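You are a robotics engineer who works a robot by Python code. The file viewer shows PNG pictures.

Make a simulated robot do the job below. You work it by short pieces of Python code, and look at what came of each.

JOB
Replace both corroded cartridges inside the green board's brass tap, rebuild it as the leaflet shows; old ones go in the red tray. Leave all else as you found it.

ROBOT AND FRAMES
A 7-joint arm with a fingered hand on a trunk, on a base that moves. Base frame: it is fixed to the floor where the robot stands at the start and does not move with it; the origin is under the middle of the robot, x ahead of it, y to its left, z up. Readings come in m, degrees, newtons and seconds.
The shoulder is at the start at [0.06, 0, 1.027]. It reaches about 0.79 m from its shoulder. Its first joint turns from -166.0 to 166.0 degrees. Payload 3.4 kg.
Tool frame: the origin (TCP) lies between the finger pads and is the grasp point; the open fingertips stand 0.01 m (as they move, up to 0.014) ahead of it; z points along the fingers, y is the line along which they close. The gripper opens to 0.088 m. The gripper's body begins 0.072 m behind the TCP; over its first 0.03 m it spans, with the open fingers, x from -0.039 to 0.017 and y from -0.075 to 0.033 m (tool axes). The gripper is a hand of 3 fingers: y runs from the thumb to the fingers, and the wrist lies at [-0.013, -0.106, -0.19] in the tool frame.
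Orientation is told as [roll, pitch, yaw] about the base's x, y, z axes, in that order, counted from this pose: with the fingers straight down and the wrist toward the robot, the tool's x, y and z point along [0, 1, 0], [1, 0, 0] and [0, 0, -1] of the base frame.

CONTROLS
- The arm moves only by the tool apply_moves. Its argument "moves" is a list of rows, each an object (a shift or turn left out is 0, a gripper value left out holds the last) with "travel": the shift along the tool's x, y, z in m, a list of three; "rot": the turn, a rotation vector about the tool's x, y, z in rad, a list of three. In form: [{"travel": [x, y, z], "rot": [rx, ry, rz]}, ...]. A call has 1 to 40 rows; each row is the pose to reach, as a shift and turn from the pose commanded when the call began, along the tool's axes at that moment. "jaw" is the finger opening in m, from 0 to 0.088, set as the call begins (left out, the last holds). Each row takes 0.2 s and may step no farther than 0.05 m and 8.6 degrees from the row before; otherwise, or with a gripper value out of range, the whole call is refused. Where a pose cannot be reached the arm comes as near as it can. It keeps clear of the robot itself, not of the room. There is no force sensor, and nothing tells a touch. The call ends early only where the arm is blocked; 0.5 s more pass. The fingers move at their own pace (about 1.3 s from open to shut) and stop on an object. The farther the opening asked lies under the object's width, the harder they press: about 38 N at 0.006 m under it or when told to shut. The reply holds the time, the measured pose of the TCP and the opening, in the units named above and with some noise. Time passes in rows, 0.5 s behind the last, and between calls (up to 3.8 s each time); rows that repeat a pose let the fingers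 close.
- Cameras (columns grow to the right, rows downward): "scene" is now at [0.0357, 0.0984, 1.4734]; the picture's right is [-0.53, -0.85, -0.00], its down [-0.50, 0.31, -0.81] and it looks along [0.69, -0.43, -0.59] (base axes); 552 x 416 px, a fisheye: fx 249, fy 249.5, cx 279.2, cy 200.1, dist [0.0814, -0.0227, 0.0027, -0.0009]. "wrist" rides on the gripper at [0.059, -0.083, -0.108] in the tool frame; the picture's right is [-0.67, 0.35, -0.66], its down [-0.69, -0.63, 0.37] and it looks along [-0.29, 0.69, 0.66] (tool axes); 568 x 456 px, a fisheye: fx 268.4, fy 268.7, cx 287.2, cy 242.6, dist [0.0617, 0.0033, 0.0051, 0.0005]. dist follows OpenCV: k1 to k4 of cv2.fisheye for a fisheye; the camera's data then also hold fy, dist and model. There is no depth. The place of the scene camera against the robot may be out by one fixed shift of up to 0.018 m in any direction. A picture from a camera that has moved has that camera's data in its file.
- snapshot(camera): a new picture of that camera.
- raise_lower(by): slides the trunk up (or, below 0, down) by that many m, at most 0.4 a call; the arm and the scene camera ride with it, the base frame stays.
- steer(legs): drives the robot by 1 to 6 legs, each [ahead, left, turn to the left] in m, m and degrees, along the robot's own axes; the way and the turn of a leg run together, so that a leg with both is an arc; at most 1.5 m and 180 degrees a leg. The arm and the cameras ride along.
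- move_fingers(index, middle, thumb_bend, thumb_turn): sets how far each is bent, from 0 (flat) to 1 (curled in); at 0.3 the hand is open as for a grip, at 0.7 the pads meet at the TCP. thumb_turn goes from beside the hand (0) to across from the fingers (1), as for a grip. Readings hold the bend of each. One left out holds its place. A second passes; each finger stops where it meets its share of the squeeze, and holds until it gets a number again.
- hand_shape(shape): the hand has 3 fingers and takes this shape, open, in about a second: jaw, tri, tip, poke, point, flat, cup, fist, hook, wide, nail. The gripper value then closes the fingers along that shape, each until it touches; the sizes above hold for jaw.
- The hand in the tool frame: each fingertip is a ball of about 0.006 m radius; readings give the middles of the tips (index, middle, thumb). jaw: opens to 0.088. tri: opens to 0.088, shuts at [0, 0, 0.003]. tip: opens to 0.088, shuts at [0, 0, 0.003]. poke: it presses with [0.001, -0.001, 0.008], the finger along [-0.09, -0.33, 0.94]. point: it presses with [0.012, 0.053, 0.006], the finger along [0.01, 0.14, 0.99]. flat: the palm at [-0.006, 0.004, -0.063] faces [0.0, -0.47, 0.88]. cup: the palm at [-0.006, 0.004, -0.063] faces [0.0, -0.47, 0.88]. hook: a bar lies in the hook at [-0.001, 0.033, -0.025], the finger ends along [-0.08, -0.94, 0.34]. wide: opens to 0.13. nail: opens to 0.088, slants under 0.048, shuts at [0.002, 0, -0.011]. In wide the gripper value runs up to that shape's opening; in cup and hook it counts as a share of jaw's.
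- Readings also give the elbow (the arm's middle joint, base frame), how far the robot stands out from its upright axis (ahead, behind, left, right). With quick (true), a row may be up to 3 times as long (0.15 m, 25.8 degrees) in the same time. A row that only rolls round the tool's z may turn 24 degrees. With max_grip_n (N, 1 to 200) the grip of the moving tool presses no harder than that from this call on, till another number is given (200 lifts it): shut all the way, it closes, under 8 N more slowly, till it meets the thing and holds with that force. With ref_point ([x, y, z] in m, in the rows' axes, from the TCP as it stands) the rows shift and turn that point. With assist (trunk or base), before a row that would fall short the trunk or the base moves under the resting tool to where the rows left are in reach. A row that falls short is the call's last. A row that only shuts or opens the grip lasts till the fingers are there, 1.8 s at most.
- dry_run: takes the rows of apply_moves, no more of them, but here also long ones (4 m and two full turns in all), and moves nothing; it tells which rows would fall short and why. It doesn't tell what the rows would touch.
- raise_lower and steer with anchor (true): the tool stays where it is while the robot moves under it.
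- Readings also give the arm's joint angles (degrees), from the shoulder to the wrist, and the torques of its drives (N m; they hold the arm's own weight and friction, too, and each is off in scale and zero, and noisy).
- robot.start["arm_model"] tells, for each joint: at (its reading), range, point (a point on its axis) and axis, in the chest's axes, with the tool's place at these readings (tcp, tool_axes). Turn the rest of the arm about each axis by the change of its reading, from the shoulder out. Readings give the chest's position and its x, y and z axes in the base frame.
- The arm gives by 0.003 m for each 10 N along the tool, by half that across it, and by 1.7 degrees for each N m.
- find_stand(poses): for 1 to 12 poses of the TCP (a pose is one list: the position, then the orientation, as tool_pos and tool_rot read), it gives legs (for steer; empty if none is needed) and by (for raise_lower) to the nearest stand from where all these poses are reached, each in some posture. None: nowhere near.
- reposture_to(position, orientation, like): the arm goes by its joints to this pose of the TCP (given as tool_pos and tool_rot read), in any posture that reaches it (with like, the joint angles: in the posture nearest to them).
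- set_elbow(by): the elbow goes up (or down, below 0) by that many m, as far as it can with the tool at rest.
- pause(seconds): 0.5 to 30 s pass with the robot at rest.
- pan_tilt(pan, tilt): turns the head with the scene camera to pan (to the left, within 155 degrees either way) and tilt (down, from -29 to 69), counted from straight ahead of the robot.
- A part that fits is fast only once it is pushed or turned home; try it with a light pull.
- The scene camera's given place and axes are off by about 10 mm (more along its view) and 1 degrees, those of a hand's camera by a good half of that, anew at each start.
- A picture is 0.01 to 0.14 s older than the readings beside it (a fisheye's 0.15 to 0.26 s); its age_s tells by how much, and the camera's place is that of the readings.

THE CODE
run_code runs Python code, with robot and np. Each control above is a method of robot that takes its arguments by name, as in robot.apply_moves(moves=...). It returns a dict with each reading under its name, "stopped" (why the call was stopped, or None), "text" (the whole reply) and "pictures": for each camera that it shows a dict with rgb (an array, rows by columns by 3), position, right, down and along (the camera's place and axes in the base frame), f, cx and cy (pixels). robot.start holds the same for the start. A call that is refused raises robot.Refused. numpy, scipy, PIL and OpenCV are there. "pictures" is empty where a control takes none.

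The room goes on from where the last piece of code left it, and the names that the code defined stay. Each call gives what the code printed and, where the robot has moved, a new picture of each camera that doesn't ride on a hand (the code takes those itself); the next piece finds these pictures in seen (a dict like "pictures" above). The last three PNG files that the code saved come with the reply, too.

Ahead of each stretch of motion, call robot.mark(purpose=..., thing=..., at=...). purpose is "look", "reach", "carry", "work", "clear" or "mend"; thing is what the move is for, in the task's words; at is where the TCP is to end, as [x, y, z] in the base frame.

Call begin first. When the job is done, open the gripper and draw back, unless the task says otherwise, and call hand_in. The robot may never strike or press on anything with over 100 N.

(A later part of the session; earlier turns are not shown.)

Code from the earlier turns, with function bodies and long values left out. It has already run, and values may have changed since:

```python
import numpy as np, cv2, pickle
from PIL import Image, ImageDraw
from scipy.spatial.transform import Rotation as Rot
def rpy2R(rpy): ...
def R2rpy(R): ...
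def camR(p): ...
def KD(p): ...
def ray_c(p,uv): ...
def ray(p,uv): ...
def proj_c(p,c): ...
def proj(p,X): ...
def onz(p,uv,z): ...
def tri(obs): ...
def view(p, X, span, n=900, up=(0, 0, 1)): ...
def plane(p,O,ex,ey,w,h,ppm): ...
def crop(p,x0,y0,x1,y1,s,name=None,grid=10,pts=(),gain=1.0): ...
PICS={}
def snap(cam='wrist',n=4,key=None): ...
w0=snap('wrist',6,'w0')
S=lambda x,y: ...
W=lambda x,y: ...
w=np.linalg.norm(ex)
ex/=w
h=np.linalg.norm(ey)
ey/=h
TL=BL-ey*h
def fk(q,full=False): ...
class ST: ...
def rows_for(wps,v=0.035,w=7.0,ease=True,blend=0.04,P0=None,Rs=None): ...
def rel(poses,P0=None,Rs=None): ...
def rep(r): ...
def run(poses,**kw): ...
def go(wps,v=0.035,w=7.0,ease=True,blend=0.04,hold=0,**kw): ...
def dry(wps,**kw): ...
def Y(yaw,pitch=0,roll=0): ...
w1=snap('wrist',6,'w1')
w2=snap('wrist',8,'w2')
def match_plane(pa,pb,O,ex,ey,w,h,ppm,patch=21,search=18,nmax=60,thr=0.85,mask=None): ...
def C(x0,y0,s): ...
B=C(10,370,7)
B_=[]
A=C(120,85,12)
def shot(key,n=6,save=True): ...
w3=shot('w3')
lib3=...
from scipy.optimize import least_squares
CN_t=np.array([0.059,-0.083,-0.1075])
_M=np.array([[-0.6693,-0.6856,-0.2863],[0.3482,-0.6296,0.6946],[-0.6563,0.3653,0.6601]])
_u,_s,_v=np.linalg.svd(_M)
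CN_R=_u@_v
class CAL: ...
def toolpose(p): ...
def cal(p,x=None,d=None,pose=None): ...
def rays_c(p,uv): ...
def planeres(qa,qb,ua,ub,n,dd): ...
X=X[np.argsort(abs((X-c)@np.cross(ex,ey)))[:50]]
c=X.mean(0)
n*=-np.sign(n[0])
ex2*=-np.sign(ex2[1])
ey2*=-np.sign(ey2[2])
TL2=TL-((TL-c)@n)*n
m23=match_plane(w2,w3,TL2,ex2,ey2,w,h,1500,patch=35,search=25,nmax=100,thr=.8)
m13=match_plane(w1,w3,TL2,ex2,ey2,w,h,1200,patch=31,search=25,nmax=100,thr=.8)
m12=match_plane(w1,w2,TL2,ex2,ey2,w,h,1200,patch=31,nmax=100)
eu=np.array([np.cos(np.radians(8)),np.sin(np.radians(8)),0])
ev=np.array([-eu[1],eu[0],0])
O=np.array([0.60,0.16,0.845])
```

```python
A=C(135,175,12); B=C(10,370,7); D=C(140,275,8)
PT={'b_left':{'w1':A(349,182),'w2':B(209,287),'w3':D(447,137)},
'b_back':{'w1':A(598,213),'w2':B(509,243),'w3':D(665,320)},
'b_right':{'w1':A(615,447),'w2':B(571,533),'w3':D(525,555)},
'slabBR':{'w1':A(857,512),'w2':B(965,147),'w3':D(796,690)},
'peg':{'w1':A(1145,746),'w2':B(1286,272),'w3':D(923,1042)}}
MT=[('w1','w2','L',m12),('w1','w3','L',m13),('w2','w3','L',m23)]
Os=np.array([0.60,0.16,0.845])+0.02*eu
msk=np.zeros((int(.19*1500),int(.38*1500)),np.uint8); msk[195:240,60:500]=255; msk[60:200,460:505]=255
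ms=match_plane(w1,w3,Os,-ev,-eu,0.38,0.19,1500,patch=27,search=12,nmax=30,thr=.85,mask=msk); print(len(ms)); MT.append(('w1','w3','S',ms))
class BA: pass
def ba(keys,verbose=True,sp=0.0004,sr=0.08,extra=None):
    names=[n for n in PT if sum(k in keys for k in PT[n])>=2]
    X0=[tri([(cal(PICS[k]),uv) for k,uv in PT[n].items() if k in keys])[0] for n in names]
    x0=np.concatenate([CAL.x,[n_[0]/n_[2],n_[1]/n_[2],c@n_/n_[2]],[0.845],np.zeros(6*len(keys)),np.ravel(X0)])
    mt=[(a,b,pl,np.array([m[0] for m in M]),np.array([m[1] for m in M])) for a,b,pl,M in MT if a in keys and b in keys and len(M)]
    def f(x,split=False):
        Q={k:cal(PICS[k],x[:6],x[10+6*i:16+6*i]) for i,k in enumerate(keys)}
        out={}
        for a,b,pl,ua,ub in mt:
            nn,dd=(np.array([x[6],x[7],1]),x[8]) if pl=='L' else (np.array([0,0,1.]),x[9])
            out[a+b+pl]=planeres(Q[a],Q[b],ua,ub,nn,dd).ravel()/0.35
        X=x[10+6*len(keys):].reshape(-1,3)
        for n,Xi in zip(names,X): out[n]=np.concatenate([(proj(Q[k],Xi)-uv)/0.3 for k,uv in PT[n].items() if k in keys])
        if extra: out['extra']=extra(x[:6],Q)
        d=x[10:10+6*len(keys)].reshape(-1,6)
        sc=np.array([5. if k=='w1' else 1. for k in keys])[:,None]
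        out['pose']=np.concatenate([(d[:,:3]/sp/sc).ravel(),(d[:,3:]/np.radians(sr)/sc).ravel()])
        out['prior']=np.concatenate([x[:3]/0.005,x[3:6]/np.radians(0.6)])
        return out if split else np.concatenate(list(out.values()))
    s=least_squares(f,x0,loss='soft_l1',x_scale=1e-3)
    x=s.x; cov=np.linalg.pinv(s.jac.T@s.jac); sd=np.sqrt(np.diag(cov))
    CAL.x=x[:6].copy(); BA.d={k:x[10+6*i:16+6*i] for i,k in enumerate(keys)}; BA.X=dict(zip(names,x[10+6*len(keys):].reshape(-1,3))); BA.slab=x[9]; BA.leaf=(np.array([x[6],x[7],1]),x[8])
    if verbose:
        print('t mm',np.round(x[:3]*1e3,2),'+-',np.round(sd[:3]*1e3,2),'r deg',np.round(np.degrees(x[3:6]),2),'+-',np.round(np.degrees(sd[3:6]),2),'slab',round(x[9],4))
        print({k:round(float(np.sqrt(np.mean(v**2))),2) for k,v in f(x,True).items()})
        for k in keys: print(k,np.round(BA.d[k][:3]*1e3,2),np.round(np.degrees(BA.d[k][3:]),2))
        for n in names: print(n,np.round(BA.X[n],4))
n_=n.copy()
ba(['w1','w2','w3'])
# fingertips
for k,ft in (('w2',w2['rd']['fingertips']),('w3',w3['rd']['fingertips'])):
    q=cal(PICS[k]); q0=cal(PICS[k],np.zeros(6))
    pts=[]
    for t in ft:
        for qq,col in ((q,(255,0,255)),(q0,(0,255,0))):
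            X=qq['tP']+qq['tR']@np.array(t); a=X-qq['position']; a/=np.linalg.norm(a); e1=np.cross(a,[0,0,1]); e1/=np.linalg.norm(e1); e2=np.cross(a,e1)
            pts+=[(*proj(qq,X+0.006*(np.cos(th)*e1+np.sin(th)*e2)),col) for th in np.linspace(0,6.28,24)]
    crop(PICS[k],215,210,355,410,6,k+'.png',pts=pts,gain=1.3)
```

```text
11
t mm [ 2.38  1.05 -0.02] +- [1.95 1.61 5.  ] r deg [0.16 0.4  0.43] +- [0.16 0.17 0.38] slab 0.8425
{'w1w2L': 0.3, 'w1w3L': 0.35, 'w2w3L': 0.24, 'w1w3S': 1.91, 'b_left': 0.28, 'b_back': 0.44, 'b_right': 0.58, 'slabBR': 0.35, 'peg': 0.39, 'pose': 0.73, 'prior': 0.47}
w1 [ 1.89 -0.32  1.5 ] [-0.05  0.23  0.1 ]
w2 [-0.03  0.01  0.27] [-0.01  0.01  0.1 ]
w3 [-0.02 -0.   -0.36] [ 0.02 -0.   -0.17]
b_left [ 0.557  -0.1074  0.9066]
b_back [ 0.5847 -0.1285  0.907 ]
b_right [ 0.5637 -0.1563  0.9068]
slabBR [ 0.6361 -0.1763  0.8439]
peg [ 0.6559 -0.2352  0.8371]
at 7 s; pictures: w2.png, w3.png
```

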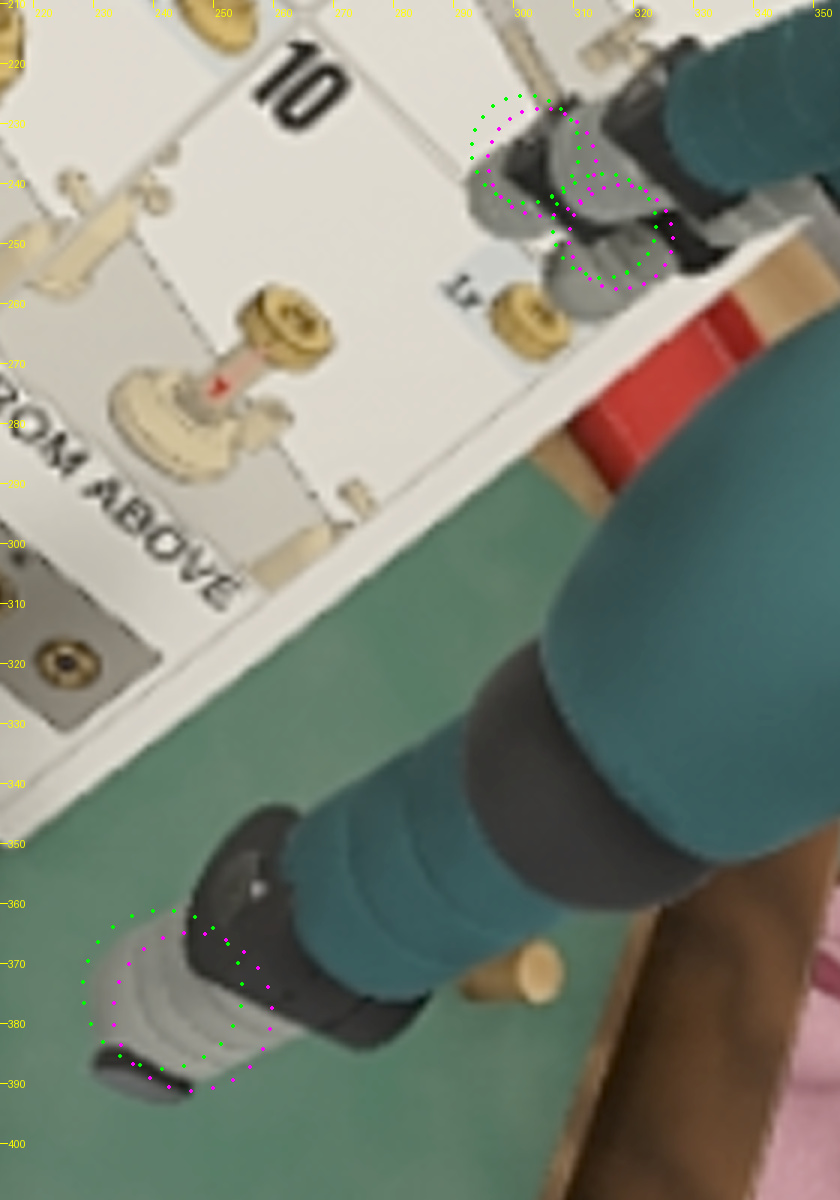

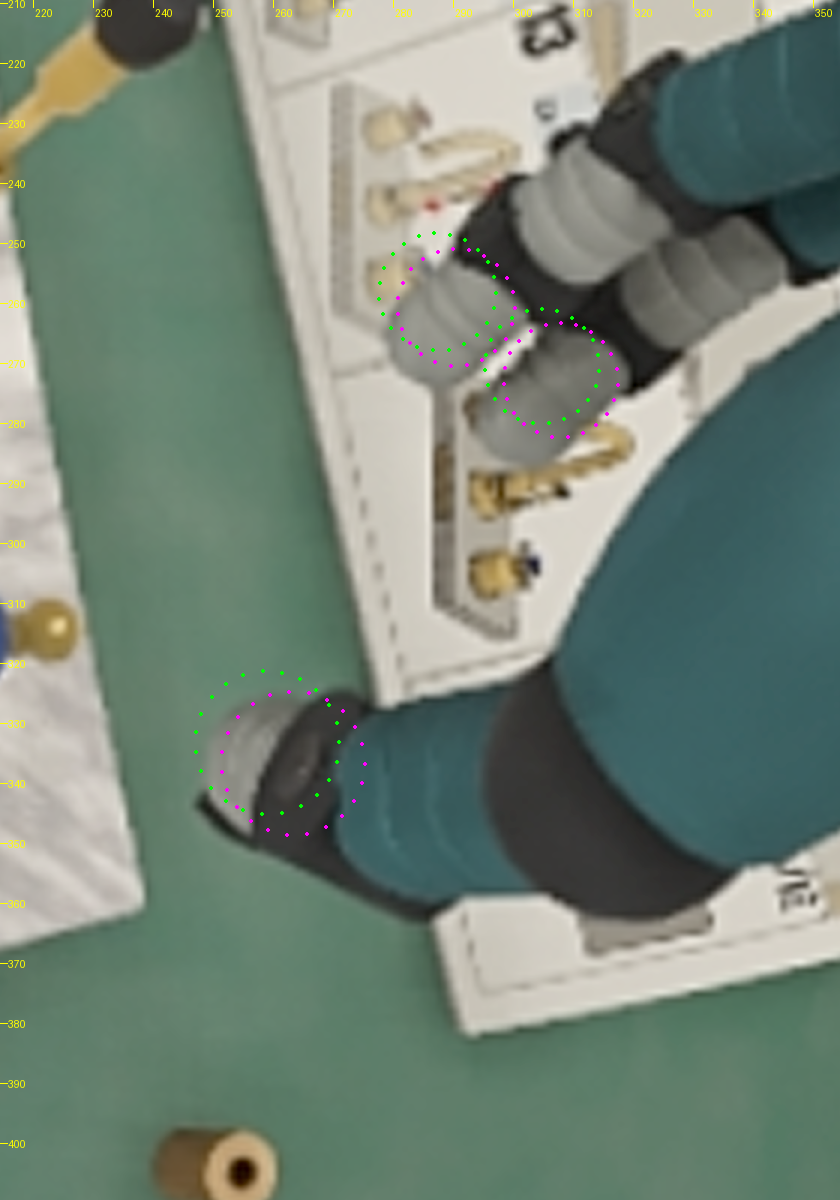

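```python
def hst(ims,name):
    H=max(i.height for i in ims); o=Image.new('RGB',(sum(i.width for i in ims),H)); x=0
    for i in ims: o.paste(i,(x,0)); x+=i.width
    o.save(name)
hst([crop(w3,272,245,322,295,14,gain=1.5),crop(w3,238,315,288,365,14,gain=1.5)],'a.png')
hst([crop(w1,285,220,335,270,14,gain=1.3),crop(w1,220,350,270,400,14,gain=1.3)],'b.png')
```

```text
at 7 s; pictures: a.png, b.png
```

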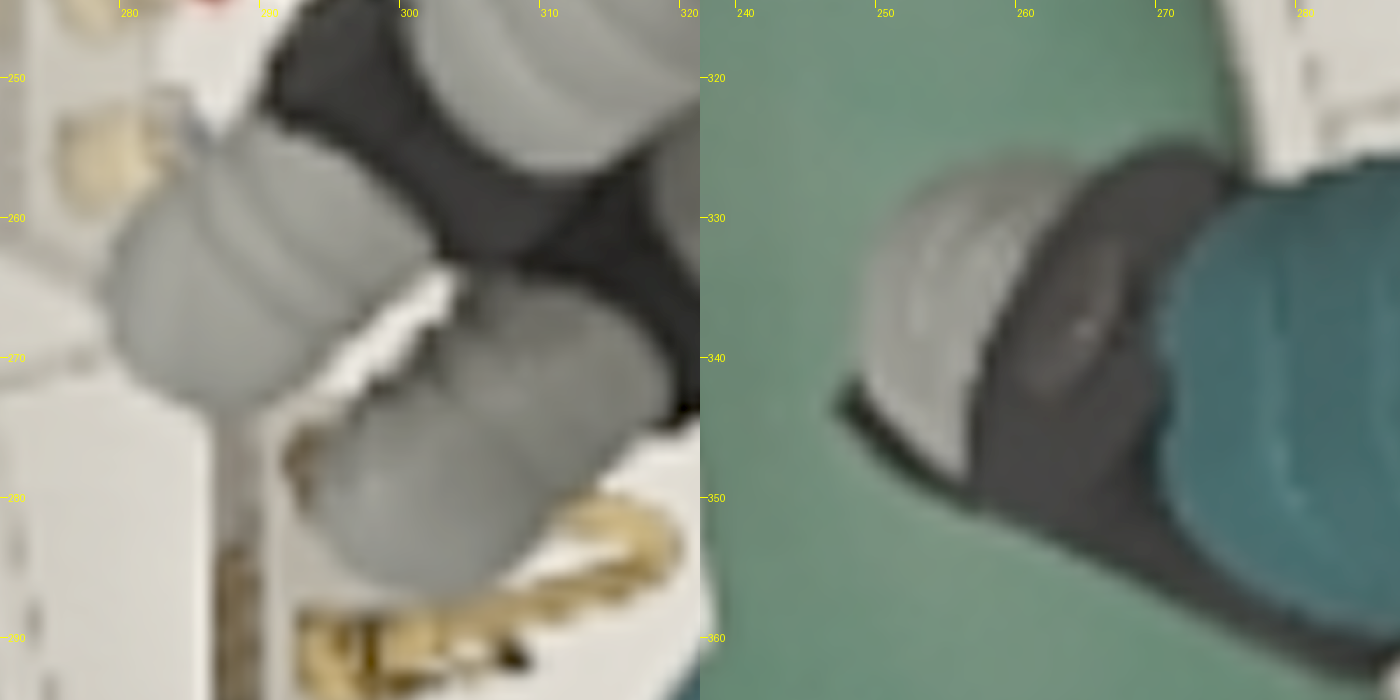

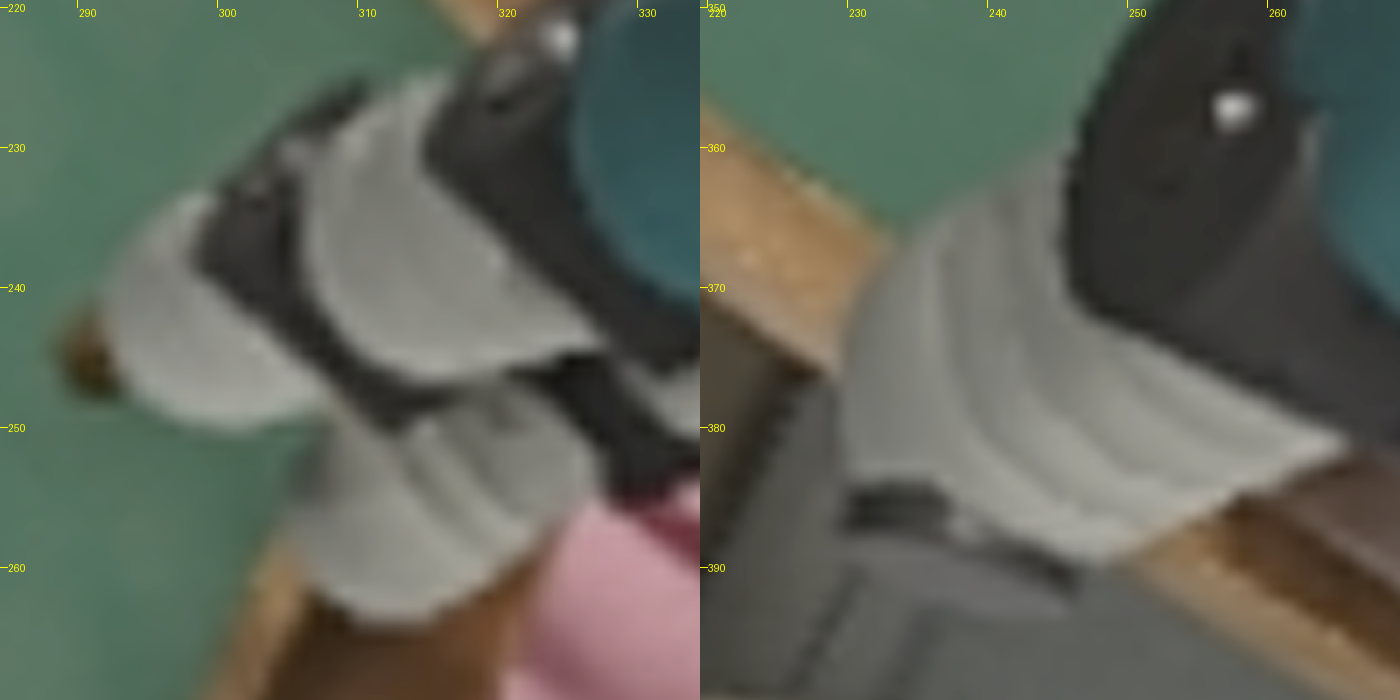

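```python
FT=[(w3['rd']['fingertips'][0],(288.3,264.5)),(w3['rd']['fingertips'][1],(303.0,278.0)),(w3['rd']['fingertips'][2],(260.5,337.8)),
    (w2['rd']['fingertips'][0],(300.8,241.4)),(w2['rd']['fingertips'][1],(313.6,255.0)),(w2['rd']['fingertips'][2],(242.5,376.8))]
def tproj(X,x=None):
    x=CAL.x if x is None else x
    return proj_c(w3,(np.asarray(X)-CN_t-x[:3])@(Rot.from_rotvec(x[3:6]).as_matrix()@CN_R))
def ftres(x,Q): return np.concatenate([(tproj(X,x)-uv)/1.2 for X,uv in FT])
MT=MT[:3]
ba(['w1','w2','w3'],extra=ftres); print(np.round(ftres(CAL.x,None)*1.2,1))
def Q(k): return cal(PICS[k],d=BA.d.get(k))
def circ(c,r,n=40): 
    th=np.linspace(0,2*np.pi,n,endpoint=False); return np.array(c)+r*np.stack([np.cos(th),np.sin(th),0*th],1)
VB=(BA.X['b_left']+BA.X['b_right'])/2; print(VB)
def over(k,c,rings,half=35,s=10,gain=1.2,q=None,n=40,ctr=None):
    q=Q(k) if q is None else q; u=proj(q,[c[0],c[1],np.mean([z for r_,z in rings])] if ctr is None else ctr).round(); pts=[]
    cols=[(255,0,255),(0,255,0),(255,255,255),(0,255,255),(255,60,0),(0,0,0)]
    for i,(r_,z) in enumerate(rings): pts+=[(*uv,cols[i%6]) for uv in proj(q,circ([c[0],c[1],z],r_,n))]
    return crop(q,u[0]-half,u[1]-half,u[0]+half,u[1]+half,s,pts=pts,gain=gain)
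rg=[(0.0095,0.912),(0.0095,0.920),(0.028,BA.slab)]
hst([over(k,VB,rg,half=h_,s=s_) for k,h_,s_ in (('w1',30,9),('w2',45,6),('w3',45,6))],'a.png')
```

```text
t mm [ 3.82 -0.68 -6.59] +- [0.74 0.91 1.07] r deg [ 0.15  0.4  -0.02] +- [0.16 0.2  0.27] slab 0.7709
{'w1w2L': 0.3, 'w1w3L': 0.35, 'w2w3L': 0.25, 'b_left': 0.35, 'b_back': 0.32, 'b_right': 0.7, 'slabBR': 0.36, 'peg': 0.41, 'extra': 0.69, 'pose': 0.78, 'prior': 0.69}
w1 [ 0.93 -3.2   0.99] [-0.03  0.1   0.09]
w2 [-0.05 -0.03  0.27] [-0.01 -0.    0.1 ]
w3 [ 0.01  0.1  -0.34] [ 0.01  0.01 -0.18]
b_left [ 0.5549 -0.1068  0.9118]
b_back [ 0.5829 -0.1278  0.9122]
b_right [ 0.562  -0.1558  0.9119]
slabBR [ 0.635  -0.1754  0.8489]
peg [ 0.6554 -0.2344  0.842 ]
[-1.5  0.6  0.6 -1.2 -1.   0.3  0.3  0.1  0.3 -1.4  0.4  0.6]
[ 0.55843271 -0.13130297  0.91183202]
at 7 s; pictures: a.png
```

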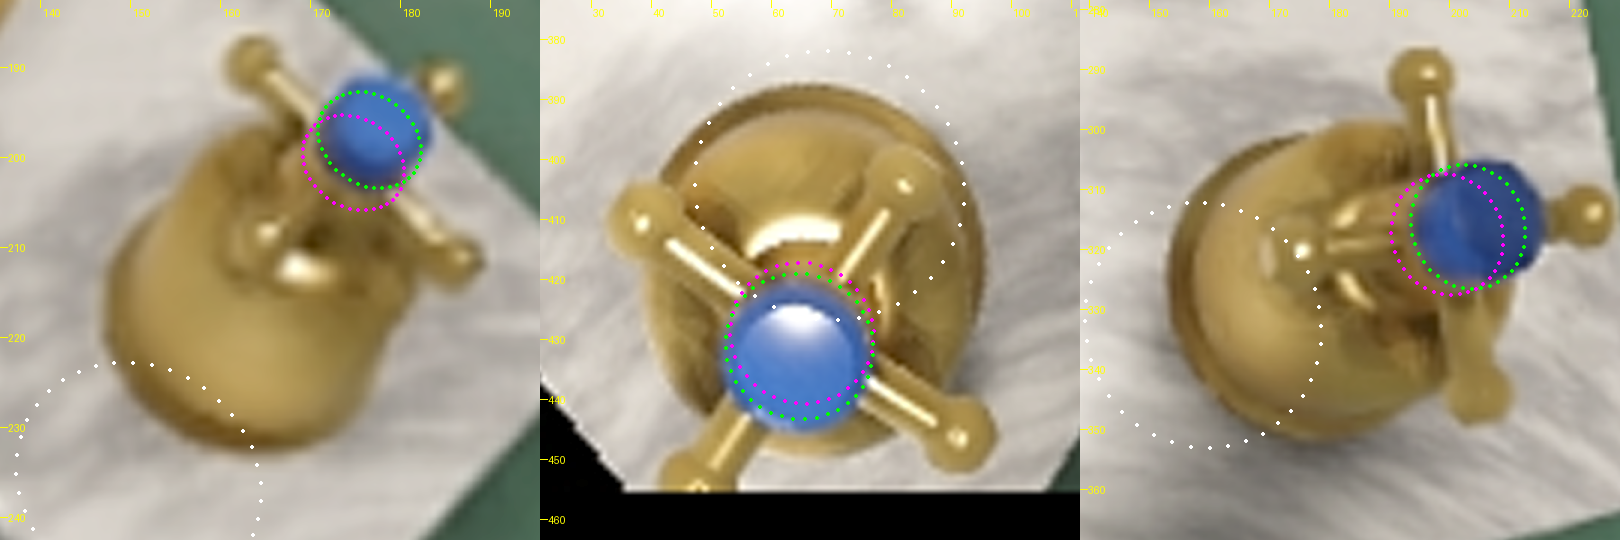

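```python
def tcp_for(c,z,R,gx=-0.001,gy=0.0): 
    return np.array([c[0],c[1],z])-R@np.array([gx,gy,0])
R=Y(53)
go([(tcp_for(VB,0.955,R),R)],v=0.025)
w4=shot('w4')
crop(w4,170,250,330,390,8,'a.png')
```

```text
t 9.0 stop None pos [0.5593, -0.1289, 0.9557] rot [0.0, -0.2, 53.0] err mm [1.7 1.8 0.7] deg [ 0.2 -0.1  0. ] grip 0.0382
   q [39.3, 6.6, 9.2, 115.6, 43.5, 55.9, -99.8] tq [0.03, -6.27, 0.28, -4.47, 0.43, 0.04, -0.02] trunk 1.0265
at 9 s; pictures: scene, w.png, a.png
```

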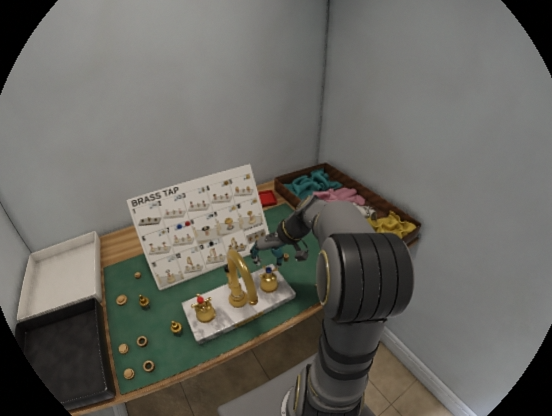

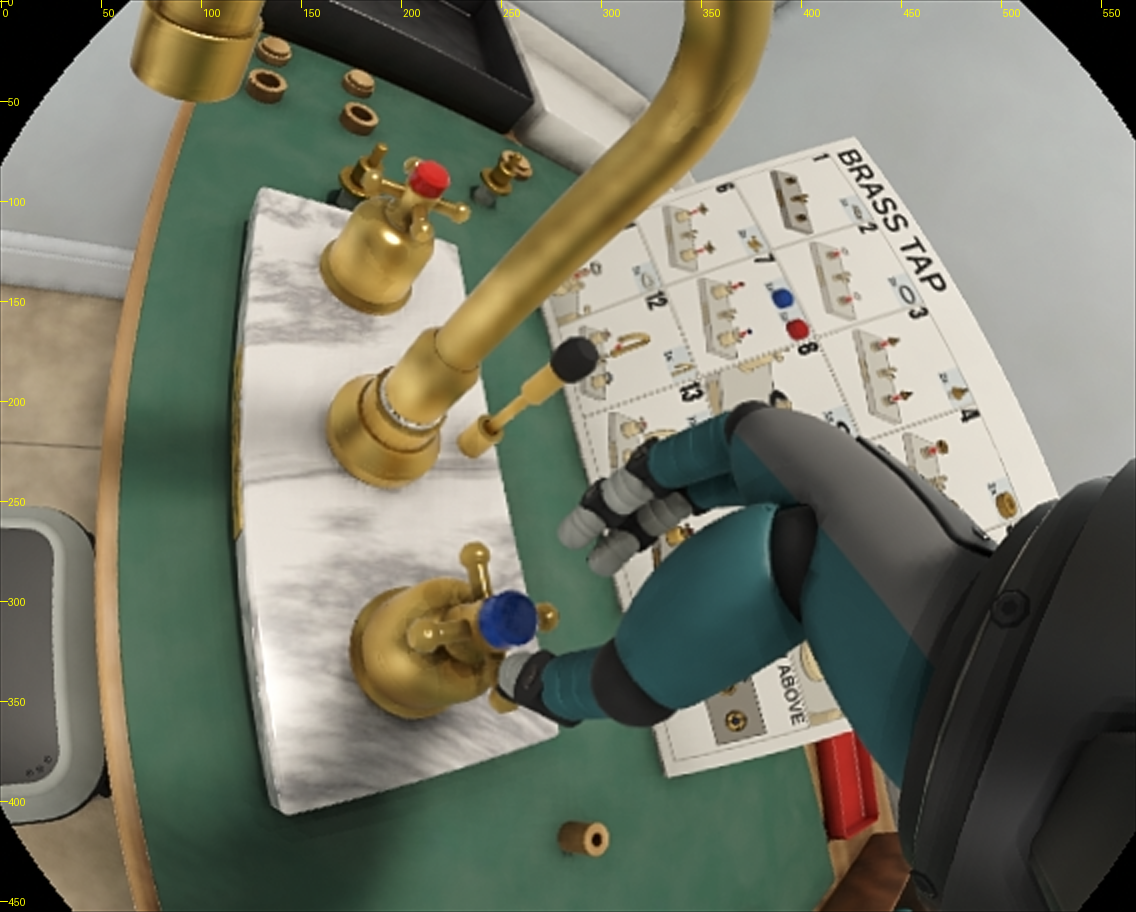

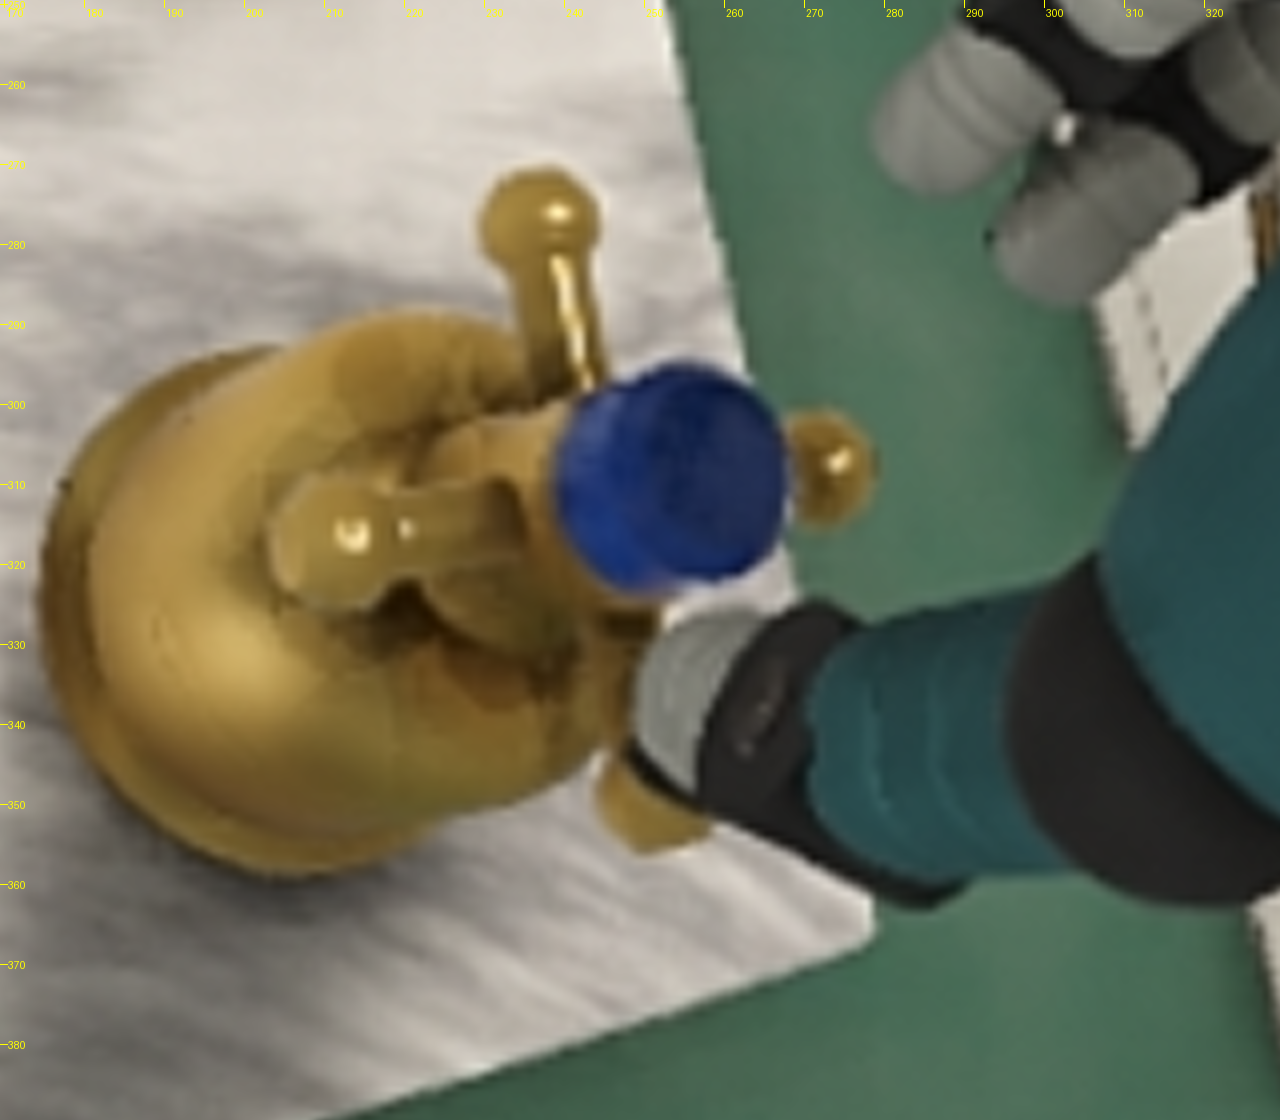

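```python
def leafmatch(ka,kb,ppm=1500,patch=35,search=14,nmax=60,thr=.85):
    nn,dd=BA.leaf; nn_=nn/np.linalg.norm(nn); dd_=dd/np.linalg.norm(nn)
    e1=np.cross([0,0,1],nn_); e1/=np.linalg.norm(e1); e1*=-np.sign(e1[1]); e2=np.cross(nn_,e1); e2*=-np.sign(e2[2]); O=TL2-(TL2@nn_-dd_)*nn_
    qa,qb=Q(ka),Q(kb)
    m=match_plane(qa,qb,O+0.01*e1+0.01*e2,e1,e2,0.39,0.275,ppm,patch=patch,search=search,nmax=nmax*2,thr=thr)
    if len(m)<4: return []
    ua=np.array([a for a,b in m]); ub=np.array([b for a,b in m]); e=planeres(qa,qb,ua,ub,nn,dd); e=np.linalg.norm(e-np.median(e,0),axis=1)
    return [x for x,ee in zip(m,e) if ee<1.5][:nmax]
E=C(170,250,8)
PT['b_left']['w4']=E(540,228); PT['b_back']['w4']=E(822,469); PT['b_right']['w4']=E(657,792)
PT['b_front']={'w3':D(283,368),'w4':E(336,541),'w1':A(348,421)}
PT['peg']['w4']=W(597,839)
MT+=[('w3','w4','L',leafmatch('w3','w4')),('w2','w4','L',leafmatch('w2','w4'))]; print([len(m[3]) for m in MT])
ba(['w1','w2','w3','w4'],extra=ftres)
def pinfo(k):
    p=PICS[k]; P,R=toolpose(p); print(k,'cam-derived',np.round(P,4),'-cmd',np.round((P-p['P'])*1000,2),'-read',np.round((P-p['rd']['tool_pos'])*1000,2),np.round(np.degrees(Rot.from_matrix(R@p['R'].T).as_rotvec()),2))
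pinfo('w4')
VB=np.mean([BA.X[n] for n in ('b_left','b_right','b_back','b_front')],0); print(VB)
rg=[(0.0092,0.9195),(0.0092,0.927),(0.0075,0.930),(0.028,0.849),(0.009,0.901)]
hst([over(k,VB,rg,half=h_,s=s_) for k,h_,s_ in (('w3',45,8),('w4',60,6))],'a.png')
hst([over('w4',VB,rg[:3],half=25,s=16,gain=1.8)],'b.png')
```

```text
[69, 28, 39, 33, 42]
code15:33: RuntimeWarning: invalid value encountered in sqrt
  x=s.x; cov=np.linalg.pinv(s.jac.T@s.jac); sd=np.sqrt(np.diag(cov))
t mm [ 3.36 -0.61 -6.14] +- [0.75 0.9  1.03] r deg [ 0.1   0.44 -0.07] +- [0.14 0.18 0.27] slab 0.9955
{'w1w2L': 0.3, 'w1w3L': 0.36, 'w2w3L': 0.24, 'w3w4L': 0.24, 'w2w4L': 0.2, 'b_left': 0.27, 'b_back': 0.35, 'b_right': 0.72, 'slabBR': 0.37, 'peg': 0.34, 'b_front': 1.09, 'extra': 0.74, 'pose': 1.55, 'prior': 0.65}
w1 [ 3.37 -2.84  0.36] [-0.02  0.12  0.12]
w2 [-0.23 -0.07  0.79] [-0.01  0.01  0.1 ]
w3 [1.   0.22 0.02] [ 0.01 -0.07 -0.17]
w4 [-0.3  -0.06 -2.29] [ 0.    0.09 -0.  ]
b_left [ 0.5555 -0.107   0.9139]
b_back [ 0.5833 -0.1278  0.9145]
b_right [ 0.5625 -0.1557  0.9137]
slabBR [ 0.635  -0.1749  0.8516]
peg [ 0.6553 -0.2334  0.845 ]
b_front [ 0.5361 -0.1341  0.9102]
w4 cam-derived [ 0.5598 -0.1308  0.9565] -cmd [ 2.13 -0.06  1.55] -read [ 0.47 -1.86  0.85] [ 0.27 -0.06  0.03]
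[ 0.55935976 -0.13116071  0.91308752]
at 9 s; pictures: a.png, b.png
```

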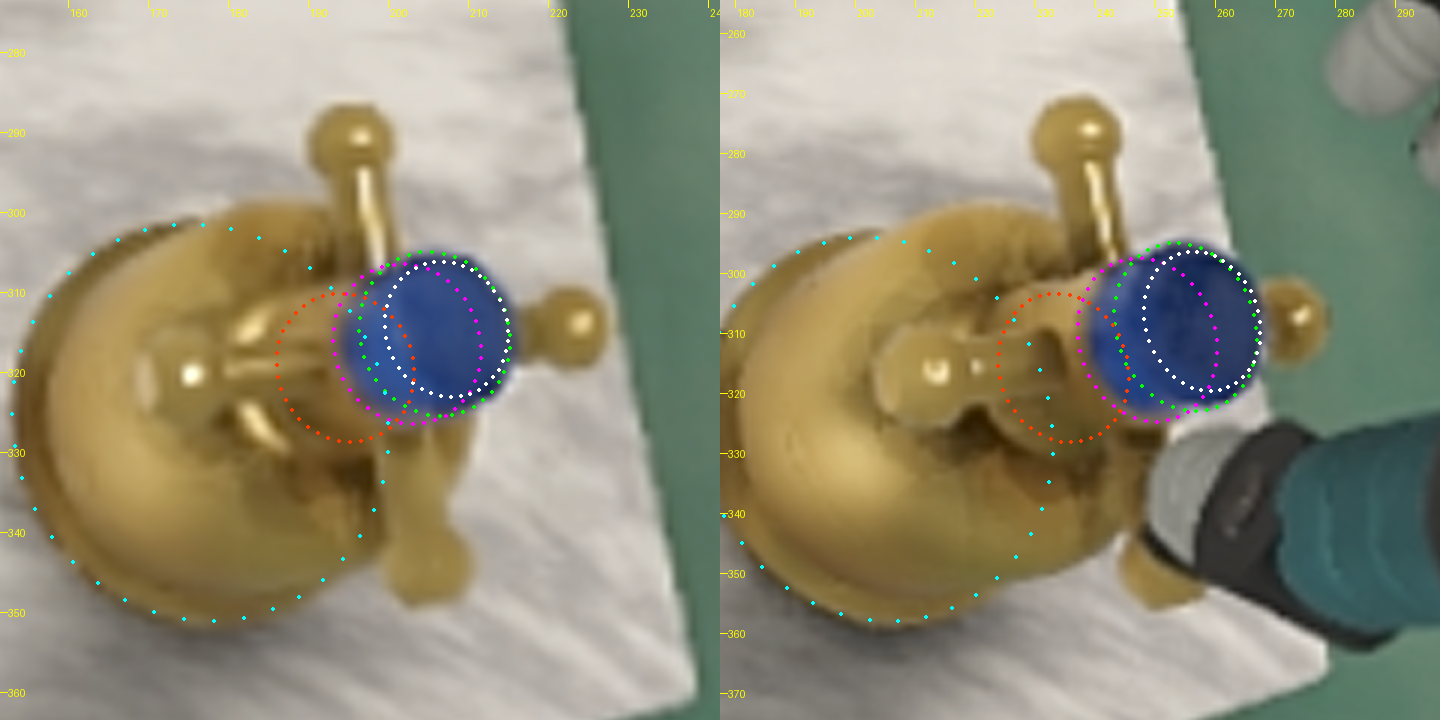

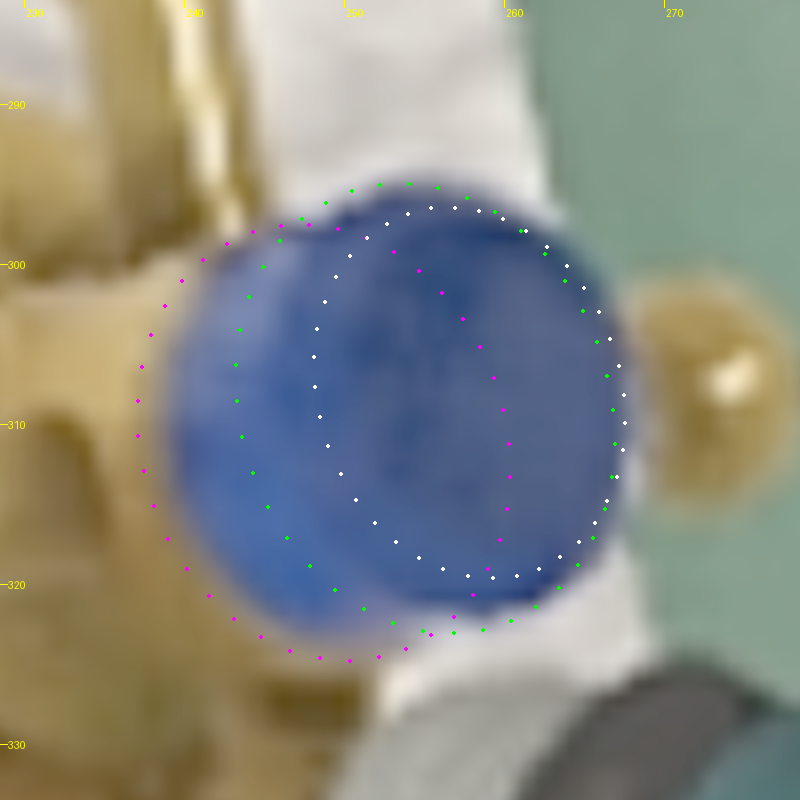

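```python
def off(k):
    q=Q(k); return q['tP']-PICS[k]['P']
print(off('w3'),off('w4'))
VB=(BA.X['b_left']+BA.X['b_right'])/2
OFF=off('w4')
R=Y(53); G=tcp_for(VB,0.9285,R)-OFF; print(G)
go([(G,R)],v=0.012)
w5=shot('w5',save=False)
robot.mark(purpose='work',thing='blue cap',at=list(map(float,G)))
r=run([(G,R)],jaw=0.0,max_grip_n=20)
print(r['fingertips'],r['bend'])
w6=shot('w6')
hst([crop(w5,225,245,325,365,7,gain=1.4),crop(w6,225,245,325,365,7,gain=1.4)],'a.png')
```

```text
[ 1.74191044e-03 -3.73226069e-05 -7.84414440e-04] [ 0.00183266 -0.00012427 -0.0007423 ]
[ 0.5563602  -0.13064035  0.9292423 ]
t 10.2 stop None pos [0.5578, -0.1305, 0.9287] rot [0.0, -0.2, 53.0] err mm [ 1.4  0.1 -0.5] deg [ 0.2 -0.1  0. ] grip 0.0382
   q [39.5, 9.2, 9.2, 118.0, 45.5, 52.3, -103.9] tq [0.12, -6.07, 0.35, -4.36, 0.41, 0.08, -0.03] trunk 1.0265
t 12.1 stop None pos [0.5583, -0.1304, 0.93] rot [0.0, -0.3, 53.0] err mm [1.9 0.2 0.8] deg [ 0.2 -0.2 -0. ] grip 0.0139
   q [39.5, 9.1, 9.2, 118.0, 45.7, 52.3, -104.0] tq [0.59, -6.22, -0.2, -3.86, -0.05, 0.05, -0.02] trunk 1.0266
[[0.0049, 0.0113, 0.0039], [-0.0087, 0.0148, 0.003], [0.0005, -0.014, 0.0023]] [0.65, 0.62, 0.63, 1.0]
at 12 s; pictures: scene, w.png, a.png
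```

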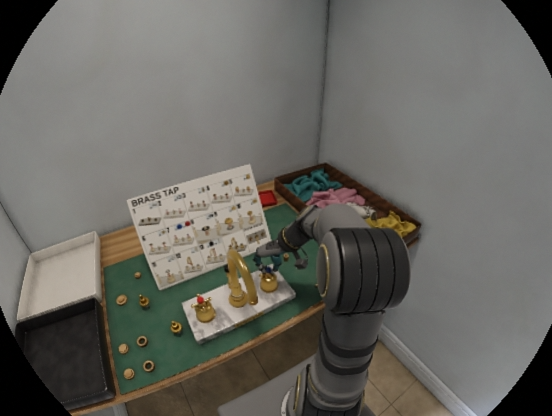

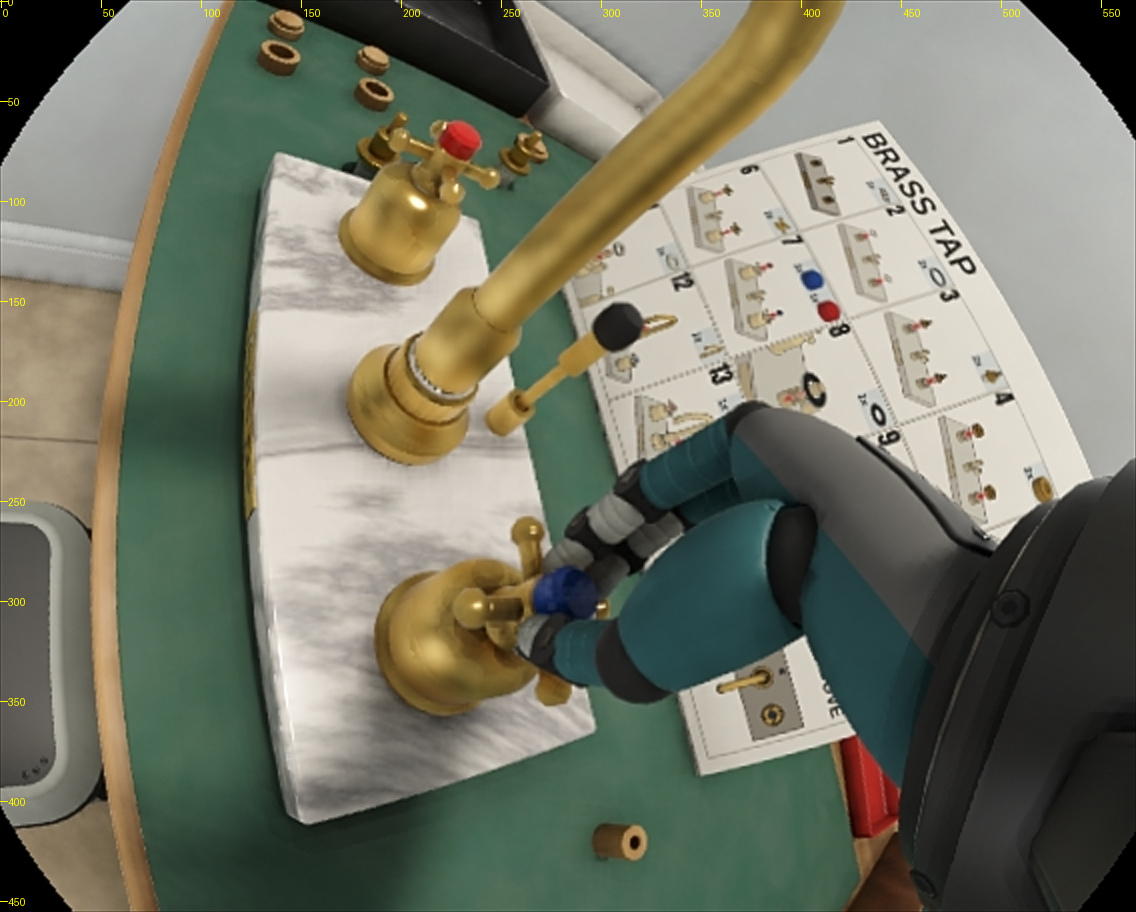

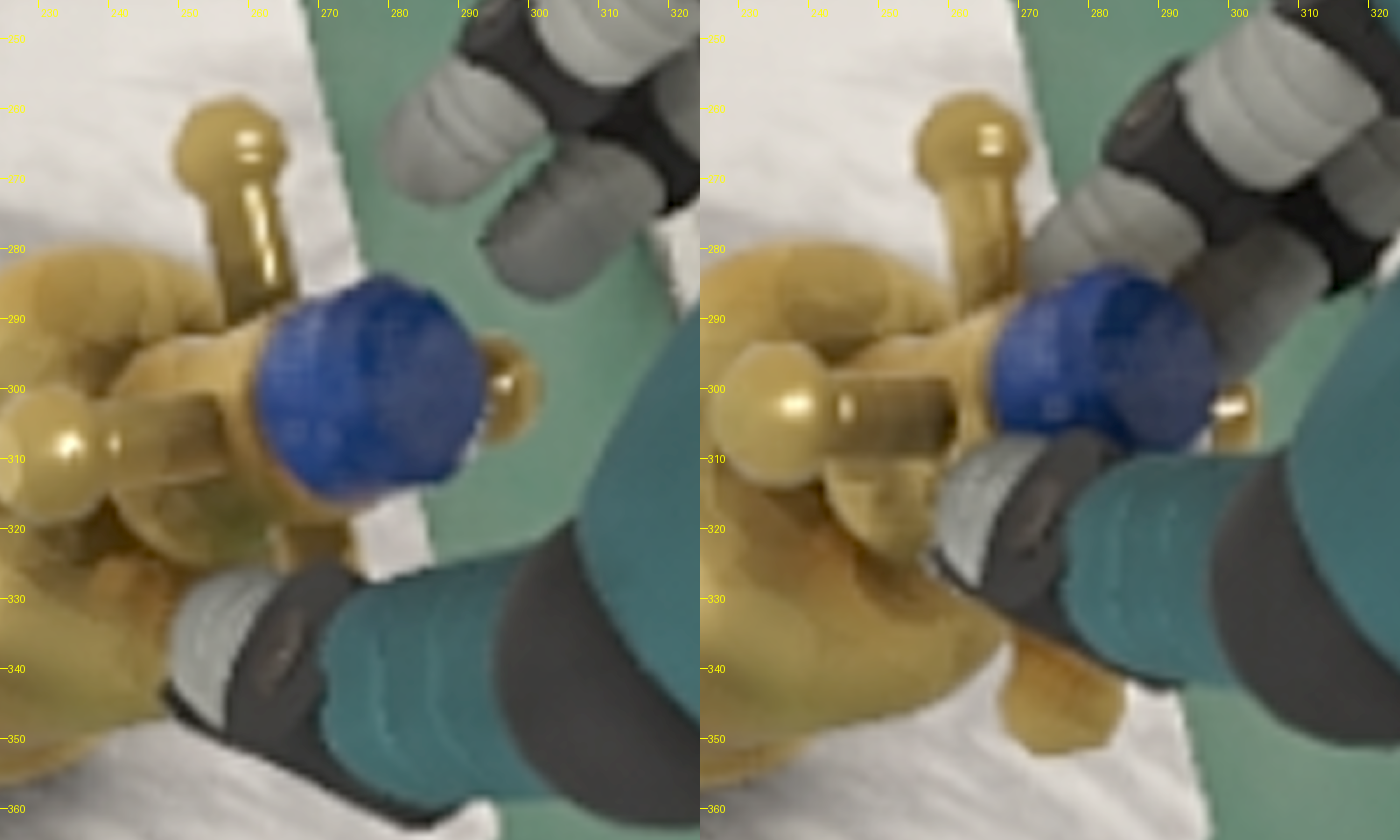

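```python
def shift(pa,pb,uv,hp=8,search=12):
    A=cv2.cvtColor(pa['rgb'],cv2.COLOR_RGB2GRAY); B=cv2.cvtColor(pb['rgb'],cv2.COLOR_RGB2GRAY); x,y=map(int,uv)
    m=cv2.matchTemplate(B[y-hp-search:y+hp+search+1,x-hp-search:x+hp+search+1],A[y-hp:y+hp+1,x-hp:x+hp+1],cv2.TM_CCOEFF_NORMED); j,i=np.unravel_index(m[1:-1,1:-1].argmax(),(m.shape[0]-2,m.shape[1]-2)); j+=1;i+=1
    dx=.5*(m[j,i-1]-m[j,i+1])/(m[j,i-1]-2*m[j,i]+m[j,i+1]); dy=.5*(m[j-1,i]-m[j+1,i])/(m[j-1,i]-2*m[j,i]+m[j+1,i])
    return np.round([i-search+dx,j-search+dy,m[j,i]],2)
for n,uv in [('slabFR',(150,410)),('slabBR',(295,365)),('peg',(310,421)),('leafBR',(349,386)),('leaf',(405,140)),('red',(228,70)),('knob',(306,163)),('ball',(258,266)),('bell',(192,340)),('ring',(186,47))]:
    print(n,shift(w5,w6,uv))
q=Q('w5'); print('pred',proj(q,[VB[0],VB[1],0.9315]),proj(q,BA.X['b_left']))
hst([over('w5',VB,[(0.009,0.922),(0.009,0.929),(0.0072,0.9315)],half=30,s=12,gain=1.6)],'b.png')
pinfo('w5');pinfo('w6')
```

```text
slabFR [0.45 0.98 0.98]
slabBR [ 1.39 -0.3   0.52]
peg [1.72 0.31 0.96]
leafBR [1.44 0.12 0.98]
leaf [ 1.1  -0.65  0.98]
red [ 1.28 -1.95  0.93]
knob [ 1.28 -0.83  0.98]
ball [ 5.8  -0.69  0.86]
bell [2.04 0.67 0.93]
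ring [ 0.75 -1.04  0.95]
pred [288.24948982 297.64984603] [261.05703714 266.2716625 ]
w5 cam-derived [ 0.5566 -0.1316  0.9292] -cmd [ 0.29 -0.98 -0.09] -read [-1.15 -1.12  0.46] [ 0.2  -0.03 -0.04]
w6 cam-derived [ 0.5591 -0.1301  0.9307] -cmd [2.73 0.51 1.46] -read [0.79 0.27 0.71] [ 0.3  -0.32 -0.05]
at 12 s; pictures: b.png
```

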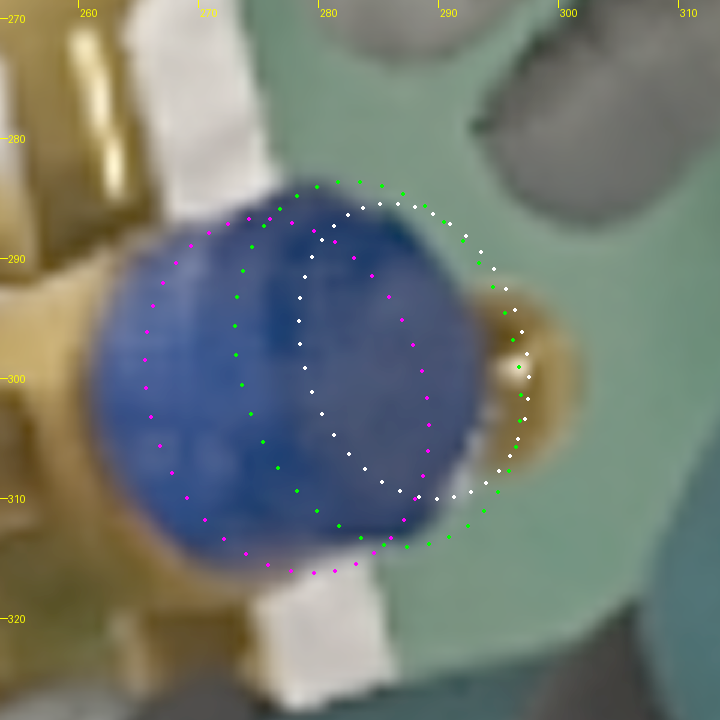

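```python
w6b=shot('w6b',save=False)
for n,uv in [('slabFR',(150,410)),('peg',(310,421)),('leafBR',(349,386)),('ball',(264,266))]:
    print(n,shift(w6,w6b,uv))
def tray_(uv,x=None):
    x=CAL.x if x is None else x
    return CN_t+x[:3], Rot.from_rotvec(x[3:6]).as_matrix()@CN_R@ray_c(w3,uv)
def ton(uv,z):
    o,d=tray_(uv); return o+d*(z-o[2])/d[2]
for z in (-0.005,-0.003,-0.001,0.001): print(z,np.round(ton((289.0,296.5),z)*1e3,1),np.round(ton((284.5,298.5),z)*1e3,1))
def sph(c,r,n=24):
    a=np.array(c)-CN_t-CAL.x[:3]; a/=np.linalg.norm(a); e1=np.cross(a,[0,0,1]); e1/=np.linalg.norm(e1); e2=np.cross(a,e1)
    return np.array([np.array(c)+r*(np.cos(t)*e1+np.sin(t)*e2) for t in np.linspace(0,6.28,n)])
pts=[(*uv,(255,0,0)) for t in ST.r['fingertips'] for uv in tproj(sph(t,0.006))]
crop(w6b,250,255,325,340,12,'a.png',gain=1.7,pts=pts)
```

```text
slabFR [0.   0.01 1.  ]
peg [-0.02 -0.    1.  ]
leafBR [ 0.02 -0.01  1.  ]
ball [-0.  0.  1.]
-0.005 [-0.3  0.5 -5. ] [ 1.7 -2.6 -5. ]
-0.003 [-1.5  2.1 -3. ] [ 0.6 -1.1 -3. ]
-0.001 [-2.6  3.6 -1. ] [-0.5  0.4 -1. ]
0.001 [-3.8  5.2  1. ] [-1.6  1.9  1. ]
at 12 s; pictures: a.png
```

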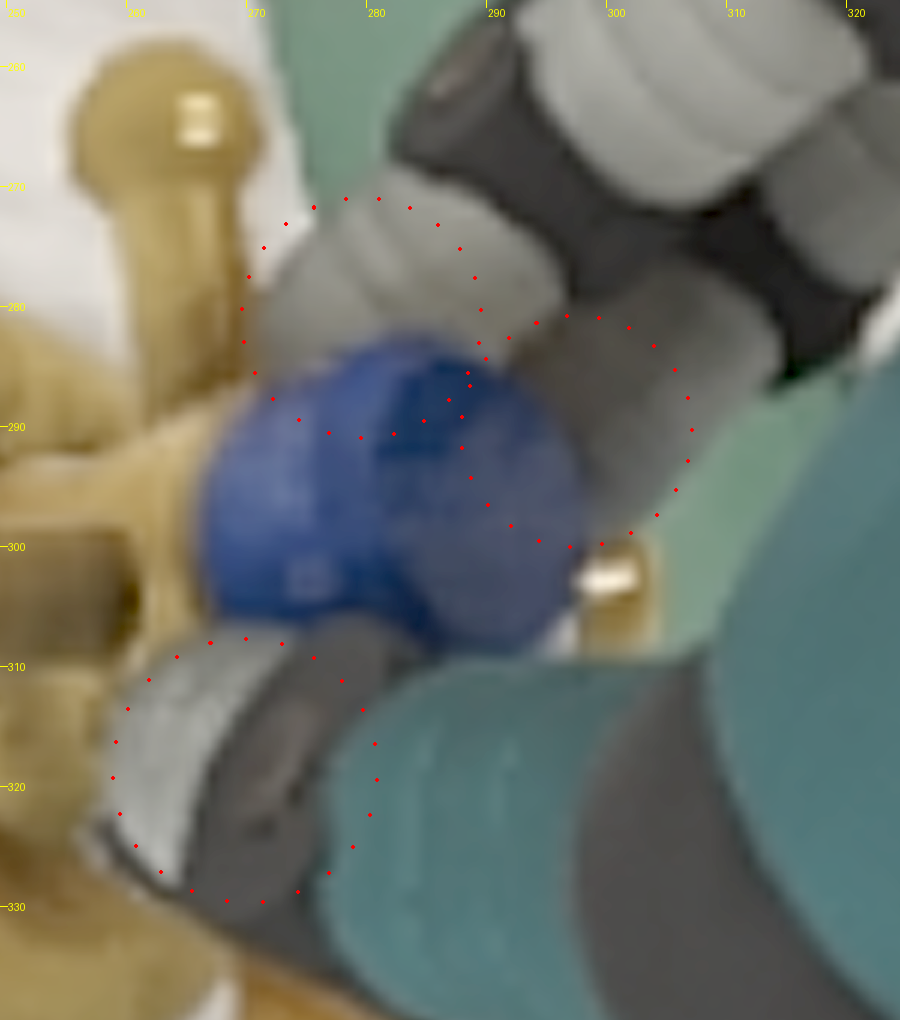

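```python
def up(dz): return ST.P+np.array([0,0,dz])
def line(zs,R=None):
    R=ST.R if R is None else R
    return [(ST.P+np.array([0,0,z]),R) for z in zs]
GB_cap=G.copy()
r=run(line([0.0015,0.003,0.005,0.007,0.010,0.014,0.019,0.024,0.027,0.027]))
print(r['fingertips'],r['bend'])
w7=shot('w7')
crop(w7,190,255,325,365,9,'a.png',gain=1.5)
```

```text
t 14.3 stop None pos [0.5574, -0.1311, 0.9549] rot [0.0, -0.2, 53.0] err mm [ 1.  -0.5 -1.3] deg [ 0.2 -0.1  0. ] grip 0.0115
   q [39.3, 6.2, 8.8, 116.2, 43.6, 56.0, -100.2] tq [0.06, -6.72, 0.23, -5.32, 0.39, 0.22, 0.05] trunk 1.0265
[[0.0005, 0.0094, 0.0023], [-0.0087, 0.0113, 0.0027], [-0.0008, -0.0119, 0.0019]] [0.67, 0.67, 0.63, 1.0]
at 14 s; pictures: scene, w.png, a.png
```

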